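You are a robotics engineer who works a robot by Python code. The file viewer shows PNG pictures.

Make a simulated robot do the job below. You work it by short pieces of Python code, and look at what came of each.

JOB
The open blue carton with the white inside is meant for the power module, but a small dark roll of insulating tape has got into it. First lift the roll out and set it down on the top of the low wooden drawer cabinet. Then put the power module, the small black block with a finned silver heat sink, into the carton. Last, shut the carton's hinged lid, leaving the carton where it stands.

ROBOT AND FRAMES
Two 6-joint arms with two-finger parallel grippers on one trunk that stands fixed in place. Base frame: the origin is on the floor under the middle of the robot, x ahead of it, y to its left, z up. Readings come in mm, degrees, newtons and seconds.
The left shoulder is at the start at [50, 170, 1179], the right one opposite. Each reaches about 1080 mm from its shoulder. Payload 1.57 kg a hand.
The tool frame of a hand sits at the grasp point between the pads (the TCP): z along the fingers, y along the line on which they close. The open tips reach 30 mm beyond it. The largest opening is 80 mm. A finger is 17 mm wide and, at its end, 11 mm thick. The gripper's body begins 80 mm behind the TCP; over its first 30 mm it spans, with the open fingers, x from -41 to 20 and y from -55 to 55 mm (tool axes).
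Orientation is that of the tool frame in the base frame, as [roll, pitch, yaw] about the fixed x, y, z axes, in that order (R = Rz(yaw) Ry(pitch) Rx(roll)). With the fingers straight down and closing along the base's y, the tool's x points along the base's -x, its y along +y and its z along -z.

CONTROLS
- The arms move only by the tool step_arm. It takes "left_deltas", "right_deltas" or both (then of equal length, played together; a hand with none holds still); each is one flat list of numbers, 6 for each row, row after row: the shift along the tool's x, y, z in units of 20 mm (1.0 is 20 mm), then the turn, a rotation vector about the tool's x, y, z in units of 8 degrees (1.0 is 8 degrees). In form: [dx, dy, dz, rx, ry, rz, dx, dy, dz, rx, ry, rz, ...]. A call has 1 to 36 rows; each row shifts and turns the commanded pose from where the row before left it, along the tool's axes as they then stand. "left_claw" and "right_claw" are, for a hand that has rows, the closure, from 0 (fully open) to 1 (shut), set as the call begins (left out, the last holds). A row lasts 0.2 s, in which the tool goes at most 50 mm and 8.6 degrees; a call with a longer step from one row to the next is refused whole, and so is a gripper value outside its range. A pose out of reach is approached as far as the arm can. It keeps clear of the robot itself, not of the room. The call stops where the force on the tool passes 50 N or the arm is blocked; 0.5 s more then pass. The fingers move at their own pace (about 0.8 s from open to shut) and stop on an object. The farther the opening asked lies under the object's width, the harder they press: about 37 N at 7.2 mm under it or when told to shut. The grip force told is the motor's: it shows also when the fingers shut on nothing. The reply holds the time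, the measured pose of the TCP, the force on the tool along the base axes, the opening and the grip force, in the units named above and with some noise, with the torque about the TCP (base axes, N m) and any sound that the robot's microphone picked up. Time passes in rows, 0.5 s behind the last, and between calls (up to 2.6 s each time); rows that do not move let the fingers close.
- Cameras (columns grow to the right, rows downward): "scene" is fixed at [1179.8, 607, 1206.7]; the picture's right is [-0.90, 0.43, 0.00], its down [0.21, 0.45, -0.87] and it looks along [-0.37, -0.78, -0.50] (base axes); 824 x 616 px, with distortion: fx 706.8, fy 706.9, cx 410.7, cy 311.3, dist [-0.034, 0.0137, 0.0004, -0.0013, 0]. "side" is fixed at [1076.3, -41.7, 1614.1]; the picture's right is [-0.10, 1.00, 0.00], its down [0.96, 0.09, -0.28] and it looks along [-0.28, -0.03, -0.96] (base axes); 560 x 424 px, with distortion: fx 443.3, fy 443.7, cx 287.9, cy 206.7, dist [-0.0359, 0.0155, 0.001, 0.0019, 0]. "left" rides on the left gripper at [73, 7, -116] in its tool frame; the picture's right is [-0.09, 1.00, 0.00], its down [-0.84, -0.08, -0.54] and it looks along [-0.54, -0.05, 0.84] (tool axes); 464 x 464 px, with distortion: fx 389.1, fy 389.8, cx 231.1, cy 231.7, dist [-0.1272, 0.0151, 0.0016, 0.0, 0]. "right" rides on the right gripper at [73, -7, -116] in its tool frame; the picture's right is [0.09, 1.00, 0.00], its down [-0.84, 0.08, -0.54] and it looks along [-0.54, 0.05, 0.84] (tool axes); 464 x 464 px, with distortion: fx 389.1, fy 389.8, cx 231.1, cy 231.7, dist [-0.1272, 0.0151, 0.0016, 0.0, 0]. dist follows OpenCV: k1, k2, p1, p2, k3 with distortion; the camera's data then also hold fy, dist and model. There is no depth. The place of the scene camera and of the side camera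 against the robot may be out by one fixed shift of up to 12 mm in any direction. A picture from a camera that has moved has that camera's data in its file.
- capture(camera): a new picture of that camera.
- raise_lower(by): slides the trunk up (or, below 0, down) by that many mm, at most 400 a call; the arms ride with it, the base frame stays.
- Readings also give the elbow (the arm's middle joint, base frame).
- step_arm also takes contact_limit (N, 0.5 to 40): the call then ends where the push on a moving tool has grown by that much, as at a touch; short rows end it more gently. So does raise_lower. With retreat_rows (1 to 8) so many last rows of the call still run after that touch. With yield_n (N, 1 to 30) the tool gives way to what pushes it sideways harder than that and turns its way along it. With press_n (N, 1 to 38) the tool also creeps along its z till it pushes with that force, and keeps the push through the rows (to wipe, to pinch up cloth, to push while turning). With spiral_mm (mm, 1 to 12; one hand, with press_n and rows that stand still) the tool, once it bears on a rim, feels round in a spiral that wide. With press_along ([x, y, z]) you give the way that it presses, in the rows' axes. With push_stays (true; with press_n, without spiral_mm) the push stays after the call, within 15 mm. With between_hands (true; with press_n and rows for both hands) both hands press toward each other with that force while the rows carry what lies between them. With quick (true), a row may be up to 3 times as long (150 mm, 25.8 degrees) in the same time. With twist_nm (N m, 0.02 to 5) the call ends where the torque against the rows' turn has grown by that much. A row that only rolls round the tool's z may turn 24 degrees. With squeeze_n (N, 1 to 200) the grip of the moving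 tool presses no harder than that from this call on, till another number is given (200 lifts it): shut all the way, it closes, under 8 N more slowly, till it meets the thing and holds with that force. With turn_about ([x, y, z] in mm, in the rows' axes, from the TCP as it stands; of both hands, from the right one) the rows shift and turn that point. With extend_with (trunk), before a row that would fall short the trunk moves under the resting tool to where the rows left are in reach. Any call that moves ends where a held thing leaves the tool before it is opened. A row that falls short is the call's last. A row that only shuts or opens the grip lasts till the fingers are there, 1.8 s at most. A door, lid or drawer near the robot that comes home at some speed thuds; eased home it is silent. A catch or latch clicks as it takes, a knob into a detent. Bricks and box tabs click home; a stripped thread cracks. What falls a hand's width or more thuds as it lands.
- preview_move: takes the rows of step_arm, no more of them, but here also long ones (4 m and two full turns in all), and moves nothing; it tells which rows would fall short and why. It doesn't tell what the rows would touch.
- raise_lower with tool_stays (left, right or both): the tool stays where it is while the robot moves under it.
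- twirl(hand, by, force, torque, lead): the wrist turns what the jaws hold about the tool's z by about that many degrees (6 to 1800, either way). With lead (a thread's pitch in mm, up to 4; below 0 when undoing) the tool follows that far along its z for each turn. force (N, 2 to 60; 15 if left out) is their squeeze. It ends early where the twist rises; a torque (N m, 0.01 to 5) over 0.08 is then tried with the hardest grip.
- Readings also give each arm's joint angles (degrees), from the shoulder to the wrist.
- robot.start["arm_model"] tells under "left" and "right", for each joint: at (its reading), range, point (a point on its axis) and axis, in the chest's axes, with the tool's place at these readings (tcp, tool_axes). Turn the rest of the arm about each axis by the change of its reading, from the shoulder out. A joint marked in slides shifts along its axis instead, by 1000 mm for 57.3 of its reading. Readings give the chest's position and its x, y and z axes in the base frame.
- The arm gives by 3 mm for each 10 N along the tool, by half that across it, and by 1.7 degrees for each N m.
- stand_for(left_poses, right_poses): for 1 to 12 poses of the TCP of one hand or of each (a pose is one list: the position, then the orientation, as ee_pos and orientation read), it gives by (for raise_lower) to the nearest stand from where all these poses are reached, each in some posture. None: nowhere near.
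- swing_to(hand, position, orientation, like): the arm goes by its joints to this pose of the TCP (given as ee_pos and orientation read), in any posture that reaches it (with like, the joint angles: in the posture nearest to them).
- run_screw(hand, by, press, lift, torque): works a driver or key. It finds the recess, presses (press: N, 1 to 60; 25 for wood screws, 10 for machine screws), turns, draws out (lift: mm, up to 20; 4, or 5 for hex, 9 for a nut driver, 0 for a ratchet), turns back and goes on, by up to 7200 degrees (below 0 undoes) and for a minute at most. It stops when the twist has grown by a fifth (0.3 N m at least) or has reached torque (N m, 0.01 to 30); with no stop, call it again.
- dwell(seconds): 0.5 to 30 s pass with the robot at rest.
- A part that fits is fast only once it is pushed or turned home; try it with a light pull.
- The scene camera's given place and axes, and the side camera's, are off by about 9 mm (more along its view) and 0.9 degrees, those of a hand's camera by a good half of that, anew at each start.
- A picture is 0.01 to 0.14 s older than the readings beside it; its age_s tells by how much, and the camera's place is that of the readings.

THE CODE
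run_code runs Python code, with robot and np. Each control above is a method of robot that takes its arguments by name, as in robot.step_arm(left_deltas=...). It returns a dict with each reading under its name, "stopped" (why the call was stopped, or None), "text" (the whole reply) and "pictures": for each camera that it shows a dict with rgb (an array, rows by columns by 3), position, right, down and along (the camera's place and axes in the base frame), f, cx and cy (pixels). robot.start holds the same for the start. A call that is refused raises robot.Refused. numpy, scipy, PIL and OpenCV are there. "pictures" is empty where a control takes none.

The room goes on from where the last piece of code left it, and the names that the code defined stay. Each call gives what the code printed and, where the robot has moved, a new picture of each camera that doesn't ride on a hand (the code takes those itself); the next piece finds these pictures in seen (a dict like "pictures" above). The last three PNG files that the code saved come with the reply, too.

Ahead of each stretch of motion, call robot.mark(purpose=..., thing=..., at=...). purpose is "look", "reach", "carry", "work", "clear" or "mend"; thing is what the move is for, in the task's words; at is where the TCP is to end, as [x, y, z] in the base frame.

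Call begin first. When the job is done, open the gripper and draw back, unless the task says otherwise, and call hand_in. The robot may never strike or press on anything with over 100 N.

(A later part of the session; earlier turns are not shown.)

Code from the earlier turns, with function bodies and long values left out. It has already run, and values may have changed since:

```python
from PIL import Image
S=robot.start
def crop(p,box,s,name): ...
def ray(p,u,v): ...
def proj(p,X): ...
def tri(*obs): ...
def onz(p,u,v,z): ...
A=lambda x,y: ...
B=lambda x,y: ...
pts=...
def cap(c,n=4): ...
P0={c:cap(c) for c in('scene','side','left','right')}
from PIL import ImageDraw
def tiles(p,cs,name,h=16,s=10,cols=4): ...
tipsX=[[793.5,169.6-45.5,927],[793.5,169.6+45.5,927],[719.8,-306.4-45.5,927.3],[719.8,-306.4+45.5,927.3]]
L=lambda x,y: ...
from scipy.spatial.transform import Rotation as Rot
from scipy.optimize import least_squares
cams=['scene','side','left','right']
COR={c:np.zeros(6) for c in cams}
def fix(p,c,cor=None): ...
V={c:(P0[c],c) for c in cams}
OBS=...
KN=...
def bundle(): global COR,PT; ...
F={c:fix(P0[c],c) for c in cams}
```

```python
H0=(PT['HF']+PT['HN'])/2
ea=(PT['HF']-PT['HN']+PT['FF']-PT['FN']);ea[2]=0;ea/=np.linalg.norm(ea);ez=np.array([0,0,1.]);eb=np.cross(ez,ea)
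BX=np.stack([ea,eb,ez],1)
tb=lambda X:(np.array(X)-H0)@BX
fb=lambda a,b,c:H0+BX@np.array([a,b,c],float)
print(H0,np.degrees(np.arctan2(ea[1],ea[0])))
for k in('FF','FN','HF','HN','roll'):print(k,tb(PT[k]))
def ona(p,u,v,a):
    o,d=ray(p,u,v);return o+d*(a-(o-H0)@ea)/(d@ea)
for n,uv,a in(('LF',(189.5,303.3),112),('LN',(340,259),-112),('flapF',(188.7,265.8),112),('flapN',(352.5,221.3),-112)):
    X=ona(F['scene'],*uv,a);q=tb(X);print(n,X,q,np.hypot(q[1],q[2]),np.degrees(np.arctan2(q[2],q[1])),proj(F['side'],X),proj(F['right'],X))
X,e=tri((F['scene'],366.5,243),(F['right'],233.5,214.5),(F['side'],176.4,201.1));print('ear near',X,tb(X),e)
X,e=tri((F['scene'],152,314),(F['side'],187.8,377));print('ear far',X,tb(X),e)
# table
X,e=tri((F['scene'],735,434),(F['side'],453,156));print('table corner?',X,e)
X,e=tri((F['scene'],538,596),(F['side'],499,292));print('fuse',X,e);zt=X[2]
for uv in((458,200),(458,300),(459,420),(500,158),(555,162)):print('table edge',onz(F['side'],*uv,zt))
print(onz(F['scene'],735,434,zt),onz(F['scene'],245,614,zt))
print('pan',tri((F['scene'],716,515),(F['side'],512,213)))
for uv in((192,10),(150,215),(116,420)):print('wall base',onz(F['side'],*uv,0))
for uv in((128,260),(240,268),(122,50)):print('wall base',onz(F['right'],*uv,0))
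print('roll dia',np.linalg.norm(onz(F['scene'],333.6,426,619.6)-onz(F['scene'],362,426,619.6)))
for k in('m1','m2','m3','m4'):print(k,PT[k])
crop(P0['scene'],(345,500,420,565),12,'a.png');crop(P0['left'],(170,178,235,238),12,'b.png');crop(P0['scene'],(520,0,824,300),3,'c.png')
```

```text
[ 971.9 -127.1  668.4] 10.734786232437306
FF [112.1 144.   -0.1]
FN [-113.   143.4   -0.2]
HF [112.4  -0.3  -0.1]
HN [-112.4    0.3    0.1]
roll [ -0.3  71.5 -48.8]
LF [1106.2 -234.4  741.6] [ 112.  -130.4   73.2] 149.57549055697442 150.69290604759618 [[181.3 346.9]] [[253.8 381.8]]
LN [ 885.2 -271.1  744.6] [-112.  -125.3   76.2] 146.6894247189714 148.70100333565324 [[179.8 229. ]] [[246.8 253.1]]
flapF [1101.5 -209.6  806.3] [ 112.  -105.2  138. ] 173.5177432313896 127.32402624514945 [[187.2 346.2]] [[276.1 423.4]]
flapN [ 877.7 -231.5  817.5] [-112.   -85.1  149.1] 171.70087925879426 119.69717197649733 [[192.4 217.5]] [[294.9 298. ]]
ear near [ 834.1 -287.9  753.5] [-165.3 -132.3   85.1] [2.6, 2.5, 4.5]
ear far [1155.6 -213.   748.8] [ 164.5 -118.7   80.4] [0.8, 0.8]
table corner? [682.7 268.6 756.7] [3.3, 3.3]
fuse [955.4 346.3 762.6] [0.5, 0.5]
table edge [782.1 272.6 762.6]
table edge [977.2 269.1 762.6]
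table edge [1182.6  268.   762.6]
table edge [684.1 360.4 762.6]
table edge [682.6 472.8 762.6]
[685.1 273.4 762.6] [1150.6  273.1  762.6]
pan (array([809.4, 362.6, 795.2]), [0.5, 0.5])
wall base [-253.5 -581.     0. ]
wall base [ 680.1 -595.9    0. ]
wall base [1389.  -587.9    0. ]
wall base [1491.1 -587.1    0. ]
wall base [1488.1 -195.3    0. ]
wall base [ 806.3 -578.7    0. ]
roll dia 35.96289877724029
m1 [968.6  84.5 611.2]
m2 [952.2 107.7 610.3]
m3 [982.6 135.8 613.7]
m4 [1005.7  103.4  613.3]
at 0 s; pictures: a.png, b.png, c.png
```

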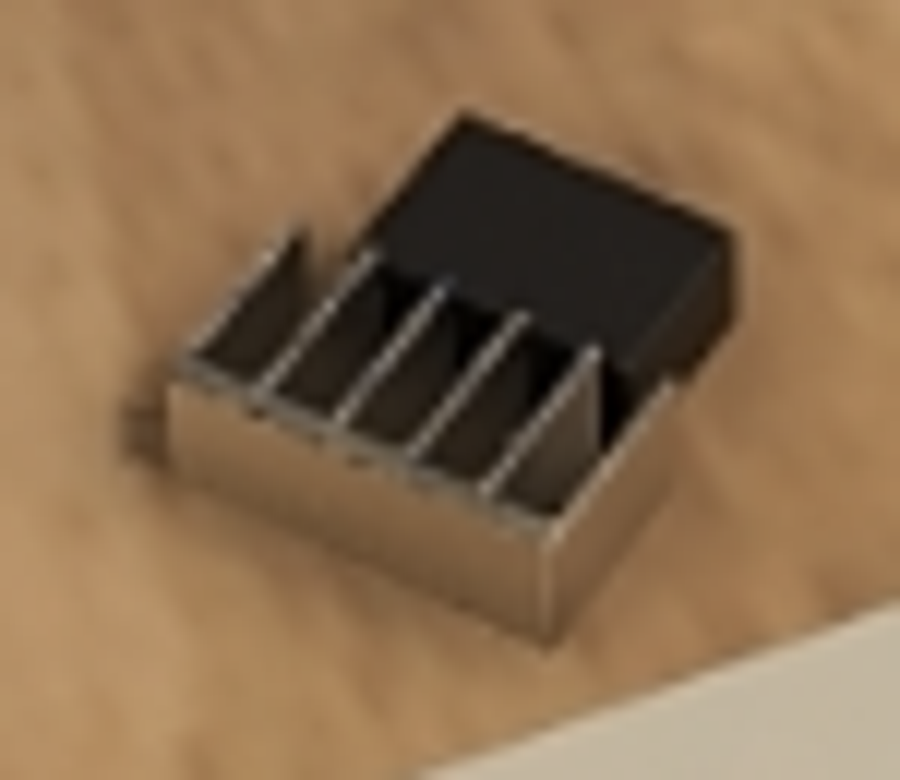

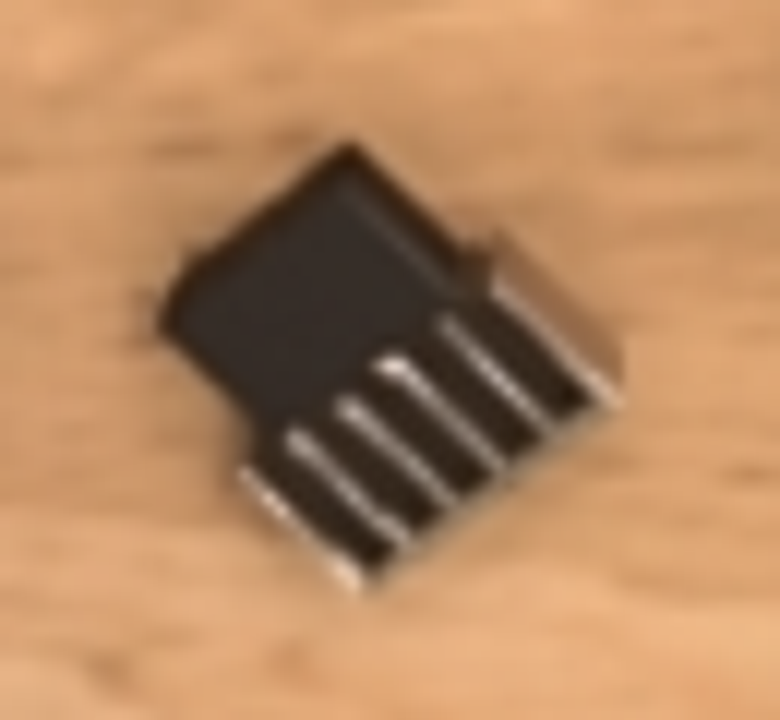

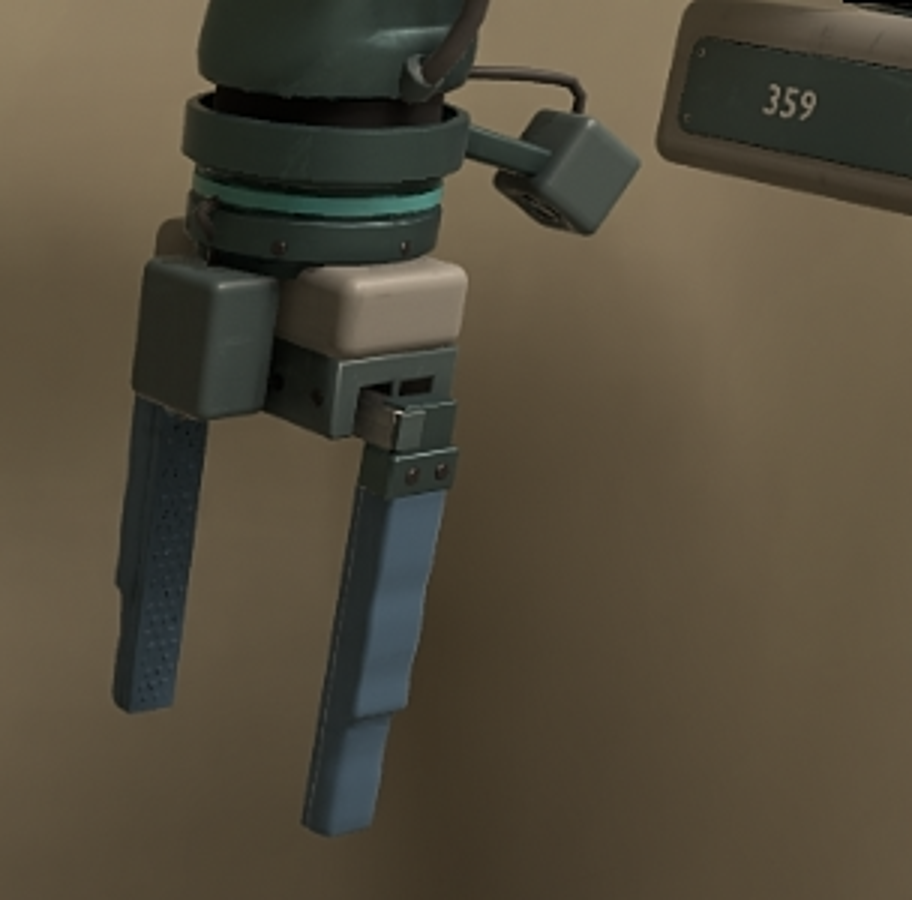

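```python
ST=dict(S)
def upd(r):
    for k,v in r.items():
        if k!='pictures': ST[k]=v
    return r
def pose(h): return np.array(ST[h+'_ee_pos'],float),Rot.from_euler('xyz',ST[h+'_orientation'],degrees=True)
RD=Rot.from_matrix(np.diag([-1.,1,-1]))
def ori(az,tilt,roll=0): return Rot.from_euler('z',az,degrees=True)*Rot.from_euler('y',-tilt,degrees=True)*RD*Rot.from_euler('z',roll,degrees=True)
LW=220.
def wz(h): p,R=pose(h);return (p-R.apply([0,0,LW]))[2]
def to_rows(h,poses):
    p,R=pose(h);rows=[]
    for q,Q in poses:
        rows+=list(R.inv().apply(q-p)/20)+list(np.degrees((R.inv()*Q).as_rotvec())/8);p,R=q,Q
    return [float(x) for x in rows]
def line(h,xy,Q,vmax=38,wmax=7,nmin=3):
    p,R=pose(h);W=wz(h);d=np.array(xy[:2])-p[:2];rv=(R.inv()*Q).as_rotvec()
    n=max(nmin,int(np.ceil(1.57*max(np.linalg.norm(d)/vmax,np.degrees(np.linalg.norm(rv))/wmax))))
    out=[]
    for i in range(1,n+1):
        s=(1-np.cos(np.pi*i/n))/2;Ri=R*Rot.from_rotvec(rv*s)
        out.append((np.r_[p[:2]+d*s,W+Ri.apply([0,0,LW])[2]],Ri))
    return out
def show(r,h):
    print('stopped',r['stopped'],{k[len(h)+1:]:v for k,v in r.items() if k.startswith(h) and 'elbow' not in k},r.get('chest position'))
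    for l in r['text'].split('\n'):
        if not l.startswith(('left_','right_','chest','trunk travel')):print(' ',l)
def go(h,poses,**kw):
    rows=to_rows(h,poses);t=robot.preview_move(**{h+'_deltas':rows})['text']
    assert 'every row' in t,t
    r=upd(robot.step_arm(**{h+'_deltas':rows},**kw));show(r,h);return r
Q=ori(0,16);G=np.array([958.3,-56.9,612.5])-Q.apply([0,0,23]);print(G)
robot.mark(purpose='reach',thing='roll of insulating tape',at=G.tolist())
r=go('left',line('left',G,Q),left_claw=0.25)
p1=cap('left');f1=fix(p1,'left')
tiles(p1,proj(f1,[PT[k] for k in('roll','FF','FN','HF','HN','m1','m2','m3')]),'a.png',h=15);crop(p1,(0,0,464,464),2,'b.png')
```

```text
[952.  -56.9 634.6]
stopped None {'ee_pos': [846.5, 95.4, 957.8], 'orientation': [179.8, 5.4, -180.0], 'contact_force': [-0.1, -0.7, 1.1], 'torque': [-0.02, -0.01, -0.03], 'width': 60.1, 'gripper_force': 0.1, 'joint angles': [-5.5, 0.0, 10.8, 10.8, -0.7, -84.5, 5.6], 'hand out of reach, approached as far as the arm can': "row 5 (row 5: the arm can't take that pose from this posture; short by 12.0 mm and 1.0 degrees)", "joints allow a turn about the tool's z of": [170.0, -160.0]} [2.6, 0.2, 1178.2]
  time: 1.6
  left hand out of reach, approached as far as the arm can: row 5 (row 5: the arm can't take that pose from this posture; short by 12.0 mm and 1.0 degrees)
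  left joints allow a turn about the tool's z of: [170.0, -160.0]
at 2 s; pictures: scene, side, a.png, b.png
```

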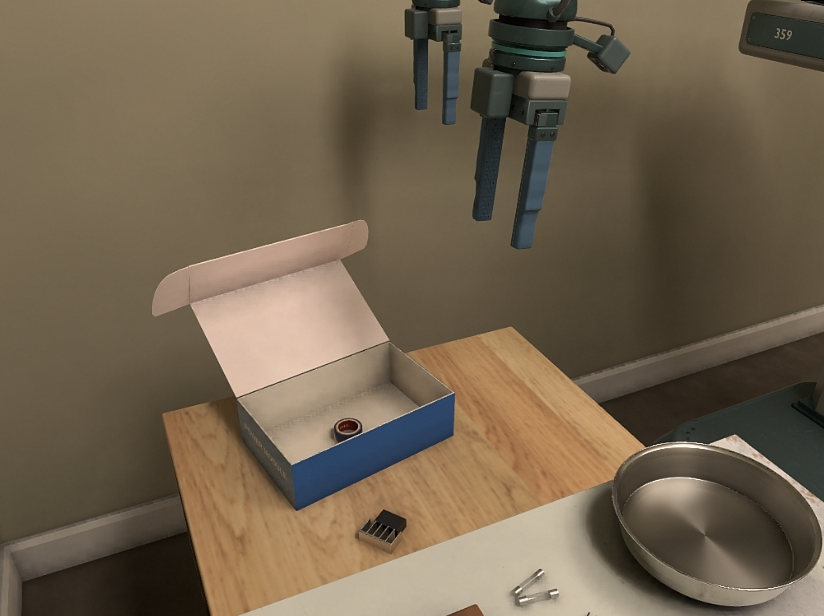

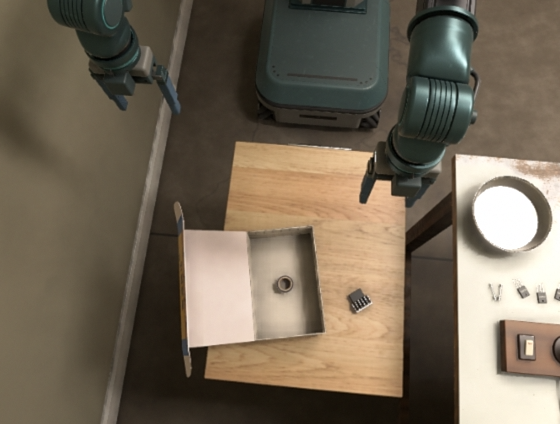

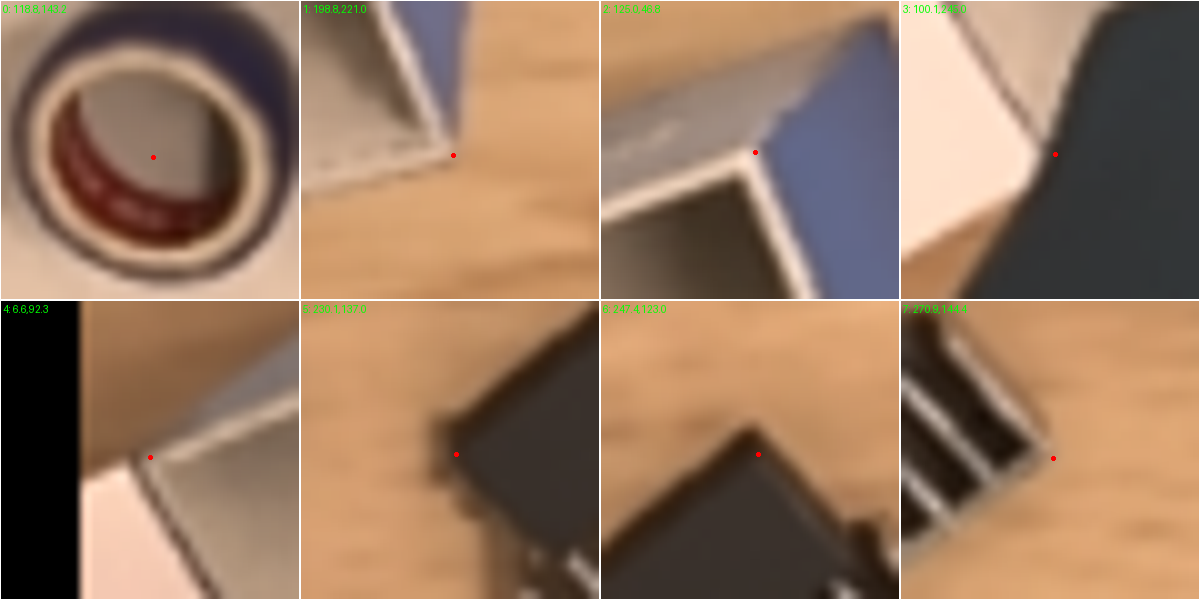

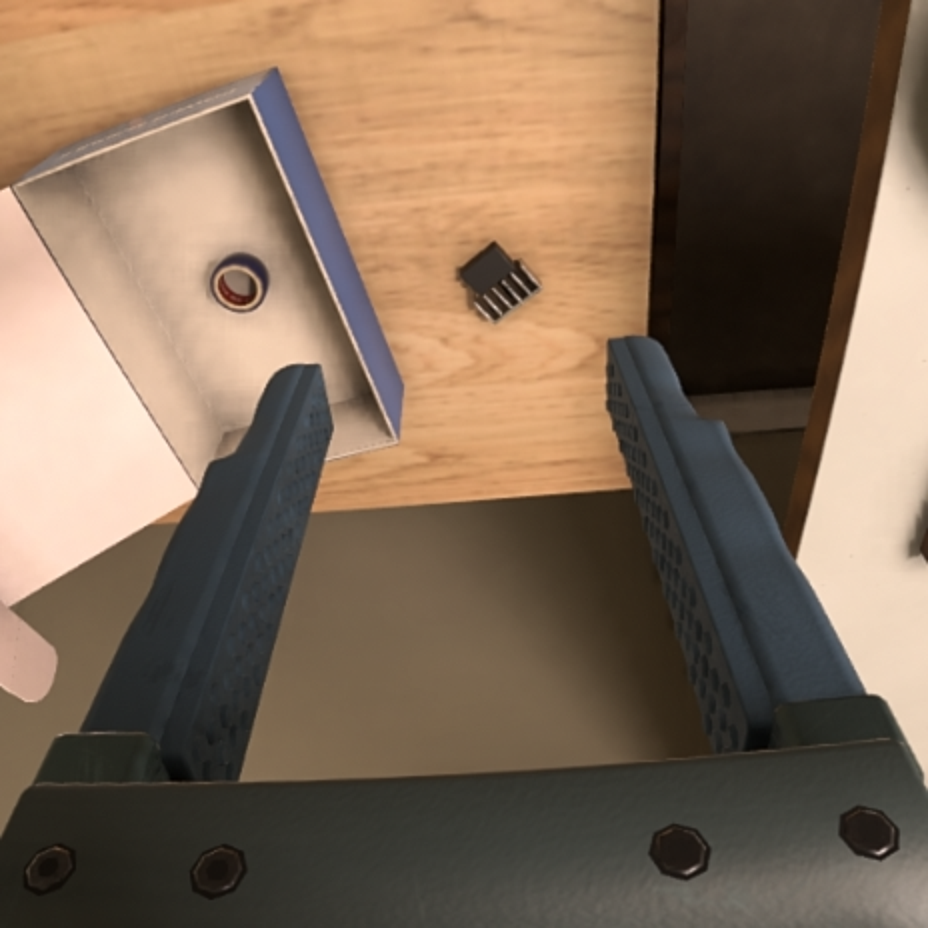

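```python
print(r['text'])
print(S['arm_model']['left']['tcp'],wz('left'))
for vm in(15,25,38):
    print(vm,robot.preview_move(left_deltas=to_rows('left',line('left',G,Q,vmax=vm)))['text'])
for dz in(-6,-4,-3,-2,-1,1,2,3,4,6):
    ps=[(p+[0,0,dz],R) for p,R in line('left',G,Q,vmax=25)]
    print(dz,robot.preview_move(left_deltas=to_rows('left',ps))['text'][:260])
```

```text
time: 1.6
left_ee_pos: [846.5, 95.4, 957.8]
left_orientation: [179.8, 5.4, -180.0]
left_contact_force: [-0.1, -0.7, 1.1]
left_torque: [-0.02, -0.01, -0.03]
left_width: 60.1
left_gripper_force: 0.1
left_joint angles: [-5.5, 0.0, 10.8, 10.8, -0.7, -84.5, 5.6]
left_elbow: [723.2, 107.3, 1177.1]
left hand out of reach, approached as far as the arm can: row 5 (row 5: the arm can't take that pose from this posture; short by 12.0 mm and 1.0 degrees)
right_ee_pos: [719.8, -306.3, 957.3]
right_orientation: [-180.0, -0.1, 180.0]
right_contact_force: [0.5, 1.4, -0.7]
right_torque: [0.03, 0.0, 0.0]
right_width: 79.9
right_gripper_force: 0.0
right_joint angles: [11.5, 0.0, 7.2, 8.9, 0.0, -90.0, -11.5]
right_elbow: [618.4, -288.6, 1178.8]
left joints allow a turn about the tool's z of: [170.0, -160.0]
trunk travel left (down, up): [-684.0, 286.0]
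chest position: [2.6, 0.2, 1178.2]
chest axes: [[1.0, 0.0, -0.0017], [0.0, 1.0, 0.0003], [0.0017, -0.0003, 1.0]]
[790.3, 170.2, -218.0] 1176.8222978457582
15 left hand would fall short: row 5 (row 5: the arm can't take that pose from this posture; short by 9.0 mm and 1.0 degrees; no clear posture reaches the last pose from here; with extend_with the robot looks for a place from which the rows are in reach)
25 left hand would fall short: row 5 (row 5: the arm can't take that pose from this posture; short by 21.0 mm and 1.0 degrees; no clear posture reaches the last pose from here; with extend_with the robot looks for a place from which the rows are in reach)
38 left hand would fall short: row 5 (row 5: the arm is stretched; short by 22.0 mm and 1.0 degrees; no clear posture reaches the last pose from here; with extend_with the robot looks for a place from which the rows are in reach)
-6 left hand would fall short: row 1, 5 (row 1: the arm can't take that pose from this posture; short by 7.0 mm and 0.0 degrees; no clear posture reaches the last pose from here; with extend_with the robot looks for a place from which the rows are in reach)
-4 left hand would fall short: row 1, 5 (row 1: the arm can't take that pose from this posture; short by 5.0 mm and 0.0 degrees; no clear posture reaches the last pose from here; with extend_with the robot looks for a place from which the rows are in reach)
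-3 left hand would fall short: row 1, 5 (row 1: the arm can't take that pose from this posture; short by 4.0 mm and 0.0 degrees; no clear posture reaches the last pose from here; with extend_with the robot looks for a place from which the rows are in reach)
-2 left hand would fall short: row 1, 5 (row 1: the arm can't take that pose from this posture; short by 3.0 mm and 0.0 degrees; no clear posture reaches the last pose from here; with extend_with the robot looks for a place from which the rows are in reach)
-1 left hand would fall short: row 3 (row 3: the arm can't take that pose from this posture; short by 8.0 mm and 0.0 degrees; no clear posture reaches the last pose from here; with extend_with the robot looks for a place from which the rows are in reach)
1 every row is in reach
2 every row is in reach
3 every row is in reach
4 left hand would fall short: row 1, 5 (row 1: the arm can't take that pose from this posture; short by 4.0 mm and 0.0 degrees; no clear posture reaches the last pose from here; with extend_with the robot looks for a place from which the rows are in reach)
6 left hand would fall short: row 1, 5 (row 1: the arm can't take that pose from this posture; short by 6.0 mm and 0.0 degrees; no clear posture reaches the last pose from here; with extend_with the robot looks for a place from which the rows are in reach)
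at 2 s; pictures: scene, side
```

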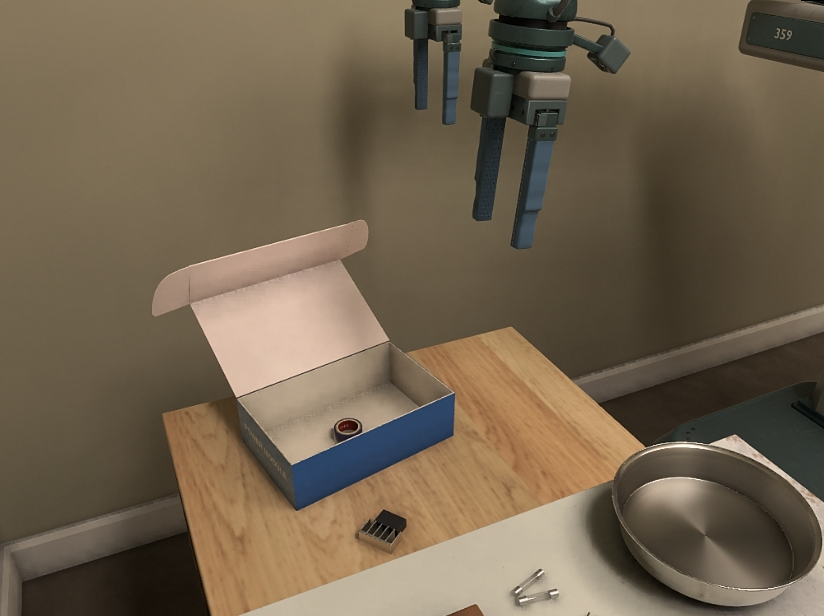

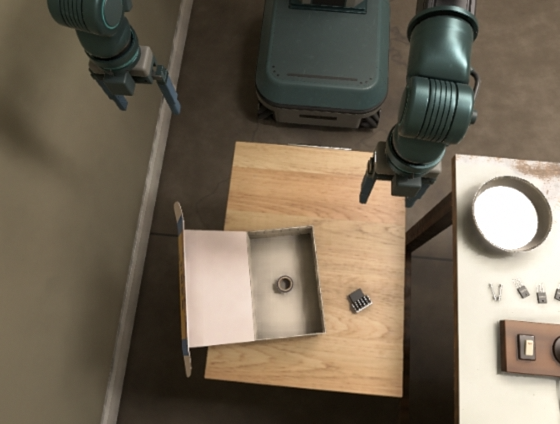

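```python
def ok(h,ps): return 'every row' in robot.preview_move(**{h+'_deltas':to_rows(h,ps)})['text']
def tune(h,poses):
    p0,R0=pose(h)
    g=[d for d in np.arange(-5,5.1,.5) if ok(h,[(poses[0][0]+[0,0,d],poses[0][1])])]
    d0=np.mean(g)
    D=np.array([p-p0 for p,_ in poses]);e=D[np.argmax(np.linalg.norm(D,axis=1))];s=D@e/max(e@e,1e-6)
    mk=lambda d1:[(p+[0,0,d0+d1*si],R) for (p,R),si in zip(poses,s)]
    g1=[d for d in np.arange(-5,5.1,.5) if ok(h,mk(d))]
    print('band',min(g),max(g),g1[:1],g1[-1:],len(g1))
    assert g1,robot.preview_move(**{h+'_deltas':to_rows(h,mk(0))})['text']
    return mk(np.mean(g1))
r=go('left',tune('left',line('left',G,Q)))
p2=cap('left');f2=fix(p2,'left')
tiles(p2,proj(f2,[PT[k] for k in('roll','FF','HF','m1')]),'a.png',h=15);crop(p2,(0,0,464,464),2,'b.png')
```

```text
band -2.0 2.5 [np.float64(1.0)] [np.float64(5.0)] 9
stopped None {'ee_pos': [923.0, -19.8, 962.9], 'orientation': [-179.7, 13.3, -179.7], 'contact_force': [0.0, -0.1, -0.3], 'torque': [-0.01, 0.02, -0.01], 'width': 60.1, 'gripper_force': 0.1, 'joint angles': [-12.9, 0.0, 12.7, 12.7, -2.8, -76.9, 13.4], 'hand out of reach, approached as far as the arm can': 'row 6 (row 6: the arm is stretched; short by 21.0 mm and 1.0 degrees)', "joints allow a turn about the tool's z of": [180.0, -160.0]} [2.7, -0.0, 1178.2]
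  time: 3.4
  left hand out of reach, approached as far as the arm can: row 6 (row 6: the arm is stretched; short by 21.0 mm and 1.0 degrees)
  left joints allow a turn about the tool's z of: [180.0, -160.0]
at 3 s; pictures: scene, side, a.png, b.png
```

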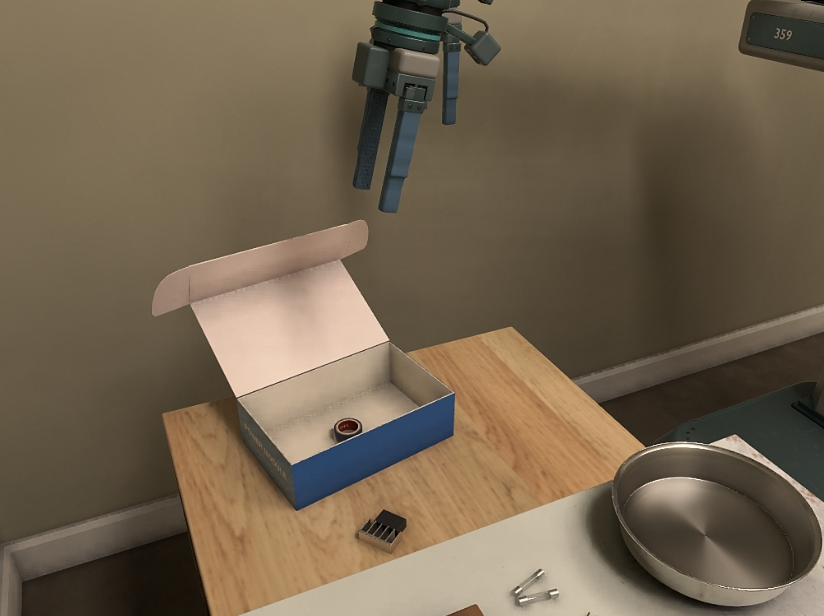

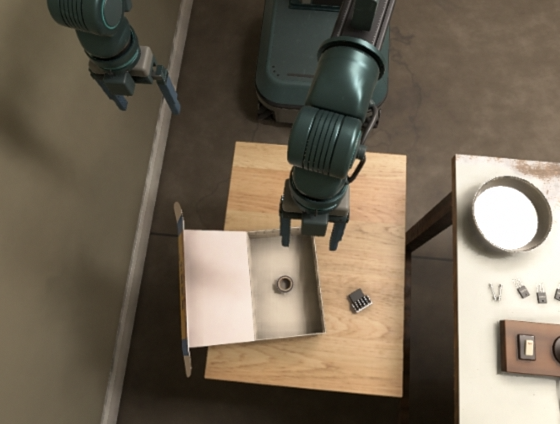

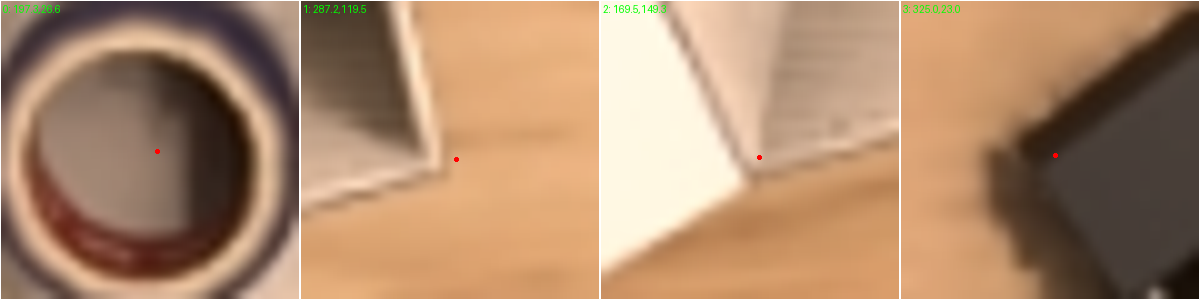

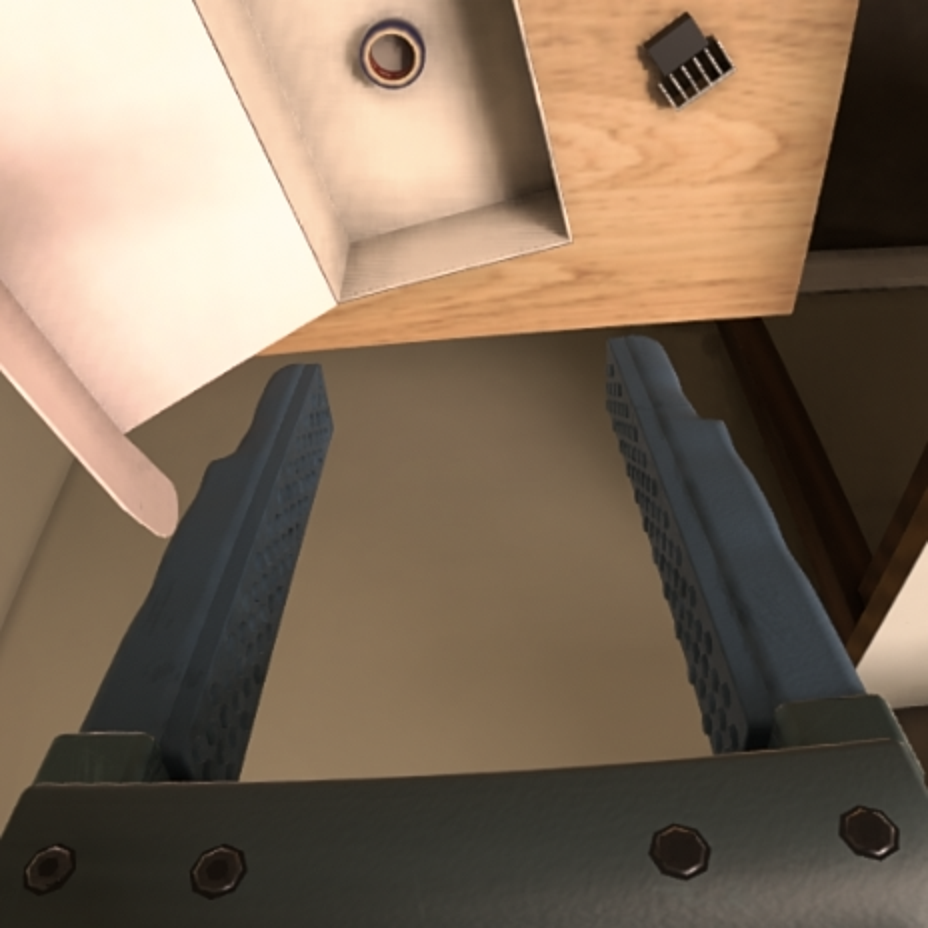

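```python
AM=S['arm_model']
def fk(h,q):
    m=AM[h];p=np.array(m['tcp'],float);R=Rot.from_matrix(np.array(m['tool_axes']).T)
    for i in range(6,-1,-1):
        ax=np.array(m['axis'][i],float);d=q[i]-m['at'][i]
        if np.linalg.norm(ax)<.5: continue
        ax/=np.linalg.norm(ax)
        if m['slides'][i]: p=p+ax*d*1000/57.3
        else:
            T=Rot.from_rotvec(ax*np.radians(d));o=np.array(m['point'][i]);p=o+T.apply(p-o);R=T*R
    C=Rot.from_matrix(np.array(ST['chest axes']).T)
    return np.array(ST['chest position'])+C.apply(p),C*R
for q in([-5.5, 0.0, 10.8, 10.8, -0.7, -84.5, 5.6],ST['left_joint angles']):
    p,R=fk('left',q);print(p,R.as_euler('xyz',degrees=True))
import time
p,R=pose('left');t0=time.time()
def band(h,ps,rng=np.arange(-8,8.1,.5)):
    g=[float(d) for d in rng if ok(h,[(q+[0,0,d*(i+1)/len(ps)],Q_) for i,(q,Q_) in enumerate(ps)])]
    return (min(g),max(g),len(g)) if g else None
for d in([0,0],[0,-40],[0,100],[0,200],[-100,0],[-200,0],[20,0]):
    print(d,band('left',[(p+[*d,0],R)]),band('left',[(p+np.r_[d,0]*s,R) for s in np.arange(1,7)/6]))
print(band('left',line('left',G,Q)),time.time()-t0)
```

```text
[845.3  96.5 959.9] [ 179.8    5.5 -179.9]
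[923.6 -18.9 964.8] [-179.7   13.4 -179.8]
[0, 0] (-2.0, 3.5, 12) (-5.5, 7.5, 19)
[0, -40] (-2.0, 2.5, 10) (0.5, 5.0, 10)
[0, 100] (-0.5, 4.0, 10) (1.0, 5.0, 9)
[0, 200] (1.0, 5.0, 9) (1.0, 5.5, 10)
[-100, 0] (-1.0, 4.5, 12) (1.0, 5.5, 10)
[-200, 0] (0.0, 5.5, 11) (1.5, 6.0, 10)
[20, 0] (-2.0, 2.5, 10) (0.5, 5.0, 10)
(-0.5, 4.0, 10) 130.21200466156006
at 3 s; pictures: scene, side
```

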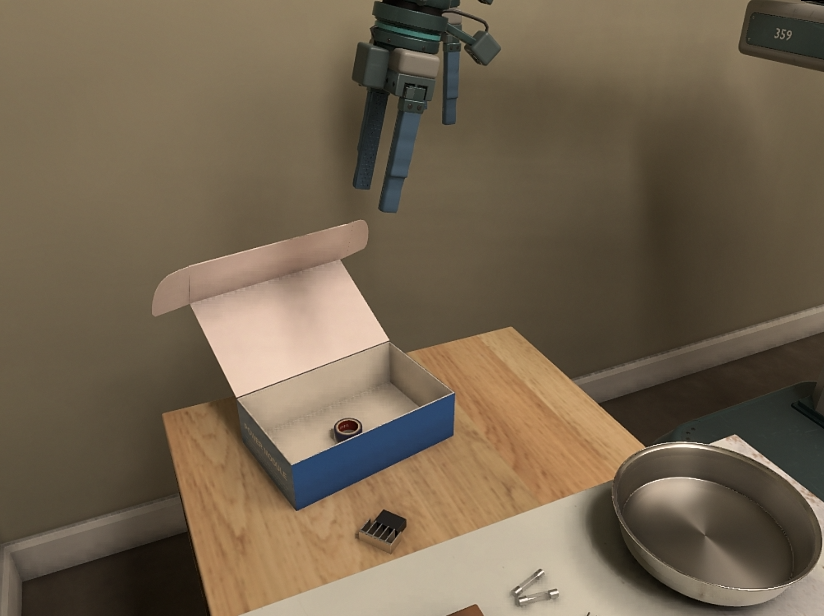

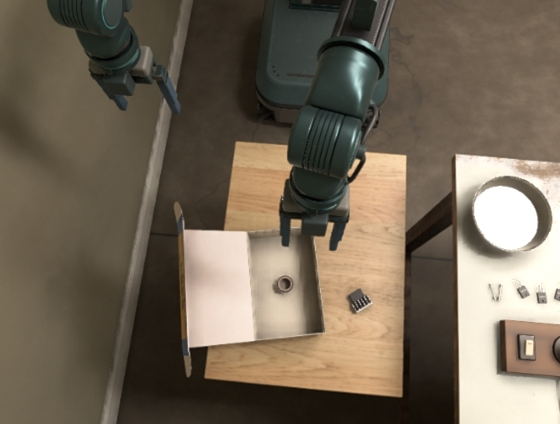

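```python
def lift(poses,d=1.4): return [(p+[0,0,d*min(1,(i+1)/5)],R) for i,(p,R) in enumerate(poses)]
V['l1']=(p1,'left');V['l2']=(p2,'left')
OBS['roll'].update(l1=(118.4,142.2),l2=(195.9,27.8));OBS['FF'].update(l1=(198.8,221.0),l2=(286.0,121.0));OBS['FN'].update(l1=(125.0,46.4));OBS['HF'].update(l2=(168.6,151.4));OBS['HN'].update(l1=(5.3,92.5))
OBS['m1'].update(l1=(229.4,136.6),l2=(323.3,23.6));OBS['m3'].update(l1=(270.6,144.0))
bundle();F={c:fix(P0[c],c) for c in cams}
G=np.r_[PT['roll'][:2],612.5]-Q.apply([0,0,23]);print(G)
r=go('left',lift(line('left',G,Q,nmin=7)))
```

```text
FF [1057.6   35.5  666.4] [-0.1 -0.1  0.6  0.4 -0.2  0.1 -0.3  0.4  0.1 -0.6]
FN [834.6  -7.1 666.3] [-0.1 -0.   0.6 -0.3 -0.5 -0.3  0.4 -0.5 -0.1  0.6]
HF [1085.2 -107.1  666.7] [ 0.  -0.  -0.1  0.8 -0.4  0.4  0.2 -0.9]
HN [ 862.  -149.2  666.5] [ 0.5 -0.1 -0.8  0.3  0.3  0. ]
roll [959.7 -57.6 616.5] [ 0.   0.3 -0.2 -0.2 -0.2 -0.1 -0.1  1.   0.2 -0.6]
cabFR [1172.3 -210.8  596.7] [-0.1 -0.1  0.2 -0.1]
cabNR [ 620.7 -209.5  596.7] [-0.3 -0.1  0.4 -0.3]
cabFL [1173.   209.8  596.8] [-0.3  0.   0.2 -0. ]
FFb [1057.6   35.4  596.7] [ 0.2  0.1 -0.1  0.4]
FNb [834.3  -7.2 596.9] [-0.4  0.2  0.3 -0.1 -0.1  0.1]
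m1 [970.2  84.6 608.2] [ 0.2  0.1 -0.2  0.1 -0.3 -0.2  0.1  0.4  0.2 -0. ]
m2 [953.8 108.4 607.8] [-0.2 -0.  -0.3 -0.4  0.3  0. ]
m3 [984.2 136.6 611. ] [ 0.4  0.2 -0.2  0.  -0.1  0.4]
m4 [1007.7  104.   610.8] [-0.1 -0.1  0.1 -0.2]
scene [0.8 0.4]
scene [-1.2 -0.6]
scene [ 0.6 -0.2]
scene [-0.2 -0.4]
side [ 0.1 -0.2]
side [-1.2 -0.8]
side [0.7 0.3]
side [ 1.  -0.4]
left [ 2.4 -0.7]
left [-1.9  0. ]
right [1.8 1.2]
right [-1.1 -0.7]
{'scene': array([ 0.8, 11.5, -4. , -0.5, -0.5, -0.4]), 'side': array([ 4.7, -2.8, 14.4, -0. , -0. ,  0.5]), 'left': array([-0.5, -1.9, -7.5, -0.4, -0.2,  0. ]), 'right': array([ 2.6, -0. , -2.2, -0.1,  0.1, -0.2])} 32.67761454603387
[953.4 -57.6 634.6]
stopped None {'ee_pos': [953.7, -56.0, 964.3], 'orientation': [-180.0, 16.1, 179.7], 'contact_force': [-0.3, -0.6, 0.3], 'torque': [0.01, -0.02, -0.01], 'width': 60.1, 'gripper_force': 0.0, 'joint angles': [-14.9, 0.0, 13.5, 13.5, -4.2, -74.4, 15.3], "joints allow a turn about the tool's z of": [180.0, -150.0]} [2.8, -0.0, 1178.2]
  time: 5.6
  left joints allow a turn about the tool's z of: [180.0, -150.0]
at 6 s; pictures: scene, side
```

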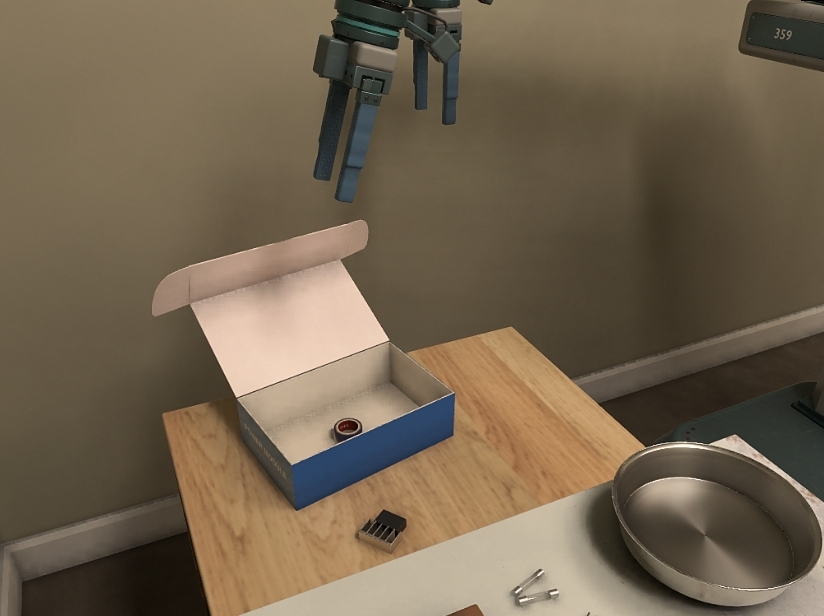

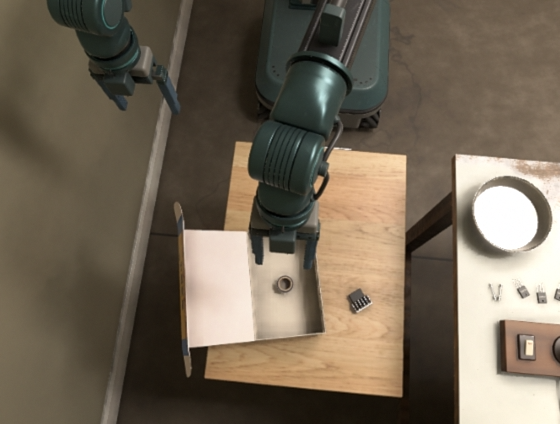

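```python
robot.mark(purpose='reach',thing='roll of insulating tape',at=G.tolist())
r=upd(robot.raise_lower(by=-305));show(r,'left')
p3=cap('left');f3=fix(p3,'left');print(proj(f3,PT['roll']))
crop(p3,(0,0,464,464),2,'b.png')
```

```text
stopped None {'ee_pos': [954.2, -55.4, 658.6], 'orientation': [-180.0, 16.1, 179.7], 'contact_force': [-0.2, 0.0, 0.0], 'torque': [0.05, -0.01, 0.04], 'width': 60.1, 'gripper_force': 0.1, 'joint angles': [-15.0, 0.0, 13.5, 13.5, -4.2, -74.5, 15.3]} [2.2, -0.5, 873.5]
  time: 9.4
[[225.9 168.3]]
at 9 s; pictures: scene, side, b.png
```

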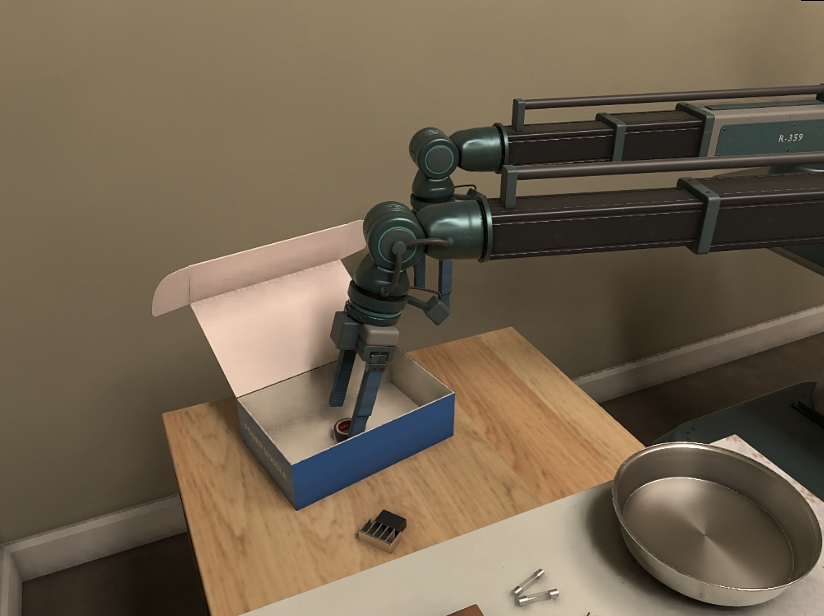

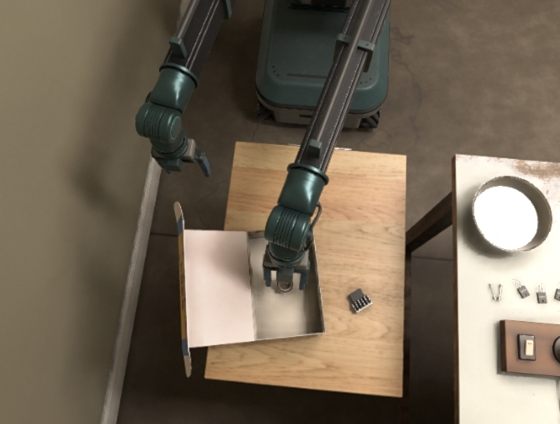

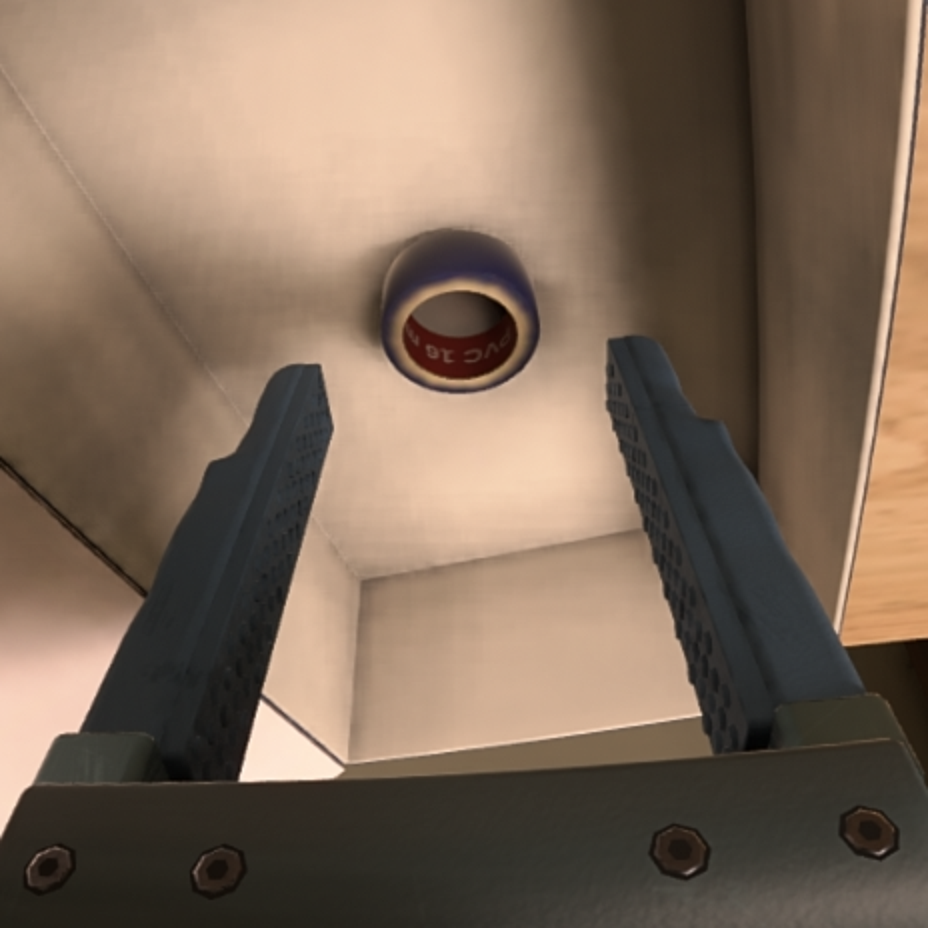

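```python
X,e=tri((f3,229.8,165.3),(F['scene'],347.7,426.0),(F['side'],284.6,283.4));print(X,e)
p,R=pose('left');d=R.inv().apply(X+[0,0,-5+24]-p);print('roll in tool after descent',d)
assert abs(d[0])<3.5 and abs(d[1])<4
r=upd(robot.raise_lower(by=-24,contact_limit=5));show(r,'left')
r=upd(robot.step_arm(left_deltas=[0]*6,left_claw=1,squeeze_n=14));show(r,'left')
p4=cap('left',2);crop(p4,(0,0,464,464),2,'b.png')
```

```text
[959.6 -56.8 616.4] [1.5, 1.0, 0.7]
roll in tool after descent [ 1.3 -1.3 23.8]
stopped None {'ee_pos': [953.3, -56.0, 635.6], 'orientation': [-180.0, 16.1, 179.7], 'contact_force': [-0.3, -0.3, 0.1], 'torque': [0.02, 0.02, 0.01], 'width': 60.1, 'gripper_force': 0.0, 'joint angles': [-15.0, 0.0, 13.5, 13.5, -4.2, -74.5, 15.4]} [1.7, 0.3, 848.7]
  time: 11.4
stopped None {'ee_pos': [953.3, -55.7, 635.7], 'orientation': [179.8, 15.9, 179.8], 'contact_force': [0.0, 0.2, 1.3], 'mean force': [0.03, -0.03, 0.33], 'torque': [-0.03, -0.05, 0.01], 'width': 35.3, 'gripper_force': 11.4, 'joint angles': [-15.0, 0.0, 13.5, 13.5, -4.3, -74.7, 15.4], "joints allow a turn about the tool's z of": [180.0, -150.0]} [1.6, 0.3, 848.9]
  time: 14.1
  left joints allow a turn about the tool's z of: [180.0, -150.0]
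at 14 s; pictures: scene, side, b.png
```

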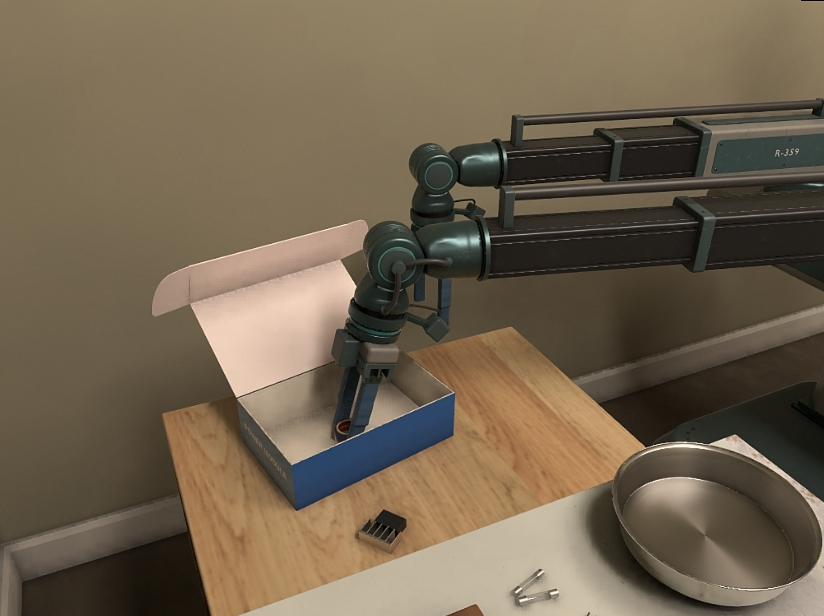

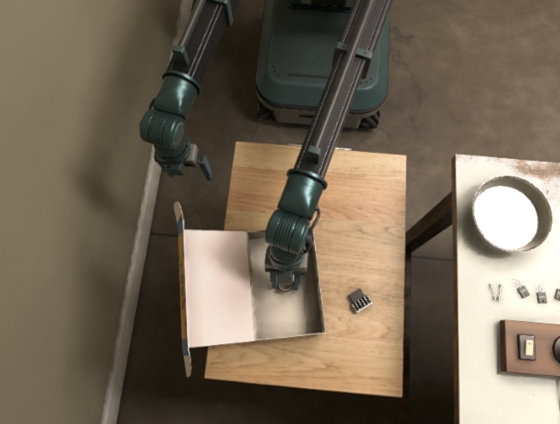

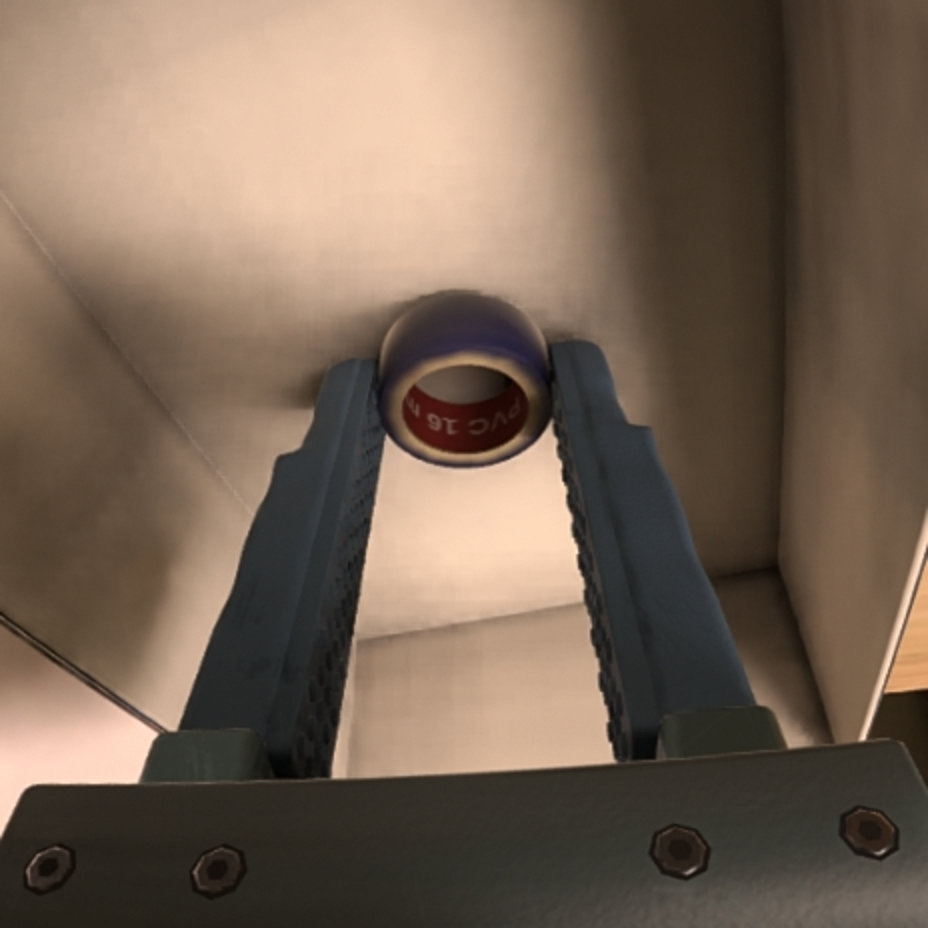

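```python
mdir=(PT['m3']-PT['m4'])+(PT['m2']-PT['m1']);AZ=np.degrees(np.arctan2(mdir[1],mdir[0]))-90;print(AZ)
Q2=ori(AZ,16);G2=np.array([860,115,610.])-Q2.apply([0,0,23])
robot.mark(purpose='carry',thing='roll of insulating tape',at=G2.tolist())
r=upd(robot.raise_lower(by=90));show(r,'left')
def band2(h,mk,guess=(0,1.5,3,-1.5,4.5,-3,6)):
    c=next((d for d in guess if ok(h,mk(d))),None)
    if c is None: return None
    out=[]
    for sg in(-1,1):
        a,b=c,c+sg*6.4
        for i in range(5):
            m=(a+b)/2
            if ok(h,mk(m)):a=m
            else:b=m
        out.append(round((a+b)/2,2))
    return out
ps=line('left',G2,Q2)
for n in(1,2,3,5,7,len(ps)):
    print(n,band2('left',lambda d:[(p+[0,0,d*min(1,(i+1)/min(n,5))],R) for i,(p,R) in enumerate(ps[:n])]))
```

```text
35.299921550377135
stopped None {'ee_pos': [953.7, -56.2, 726.0], 'orientation': [179.7, 16.0, 179.8], 'contact_force': [0.1, -0.7, 0.5], 'torque': [-0.03, -0.01, -0.01], 'width': 35.3, 'gripper_force': 10.7, 'joint angles': [-15.0, 0.0, 13.5, 13.5, -4.4, -74.6, 15.4]} [1.6, 0.0, 940.4]
  time: 15.7
1 [-2.9, 2.3]
2 [-3.1, 2.1]
3 [-2.1, 2.9]
5 [-0.9, 3.7]
7 [-0.9, 3.7]
9 [-0.9, 3.5]
at 16 s; pictures: scene, side
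```

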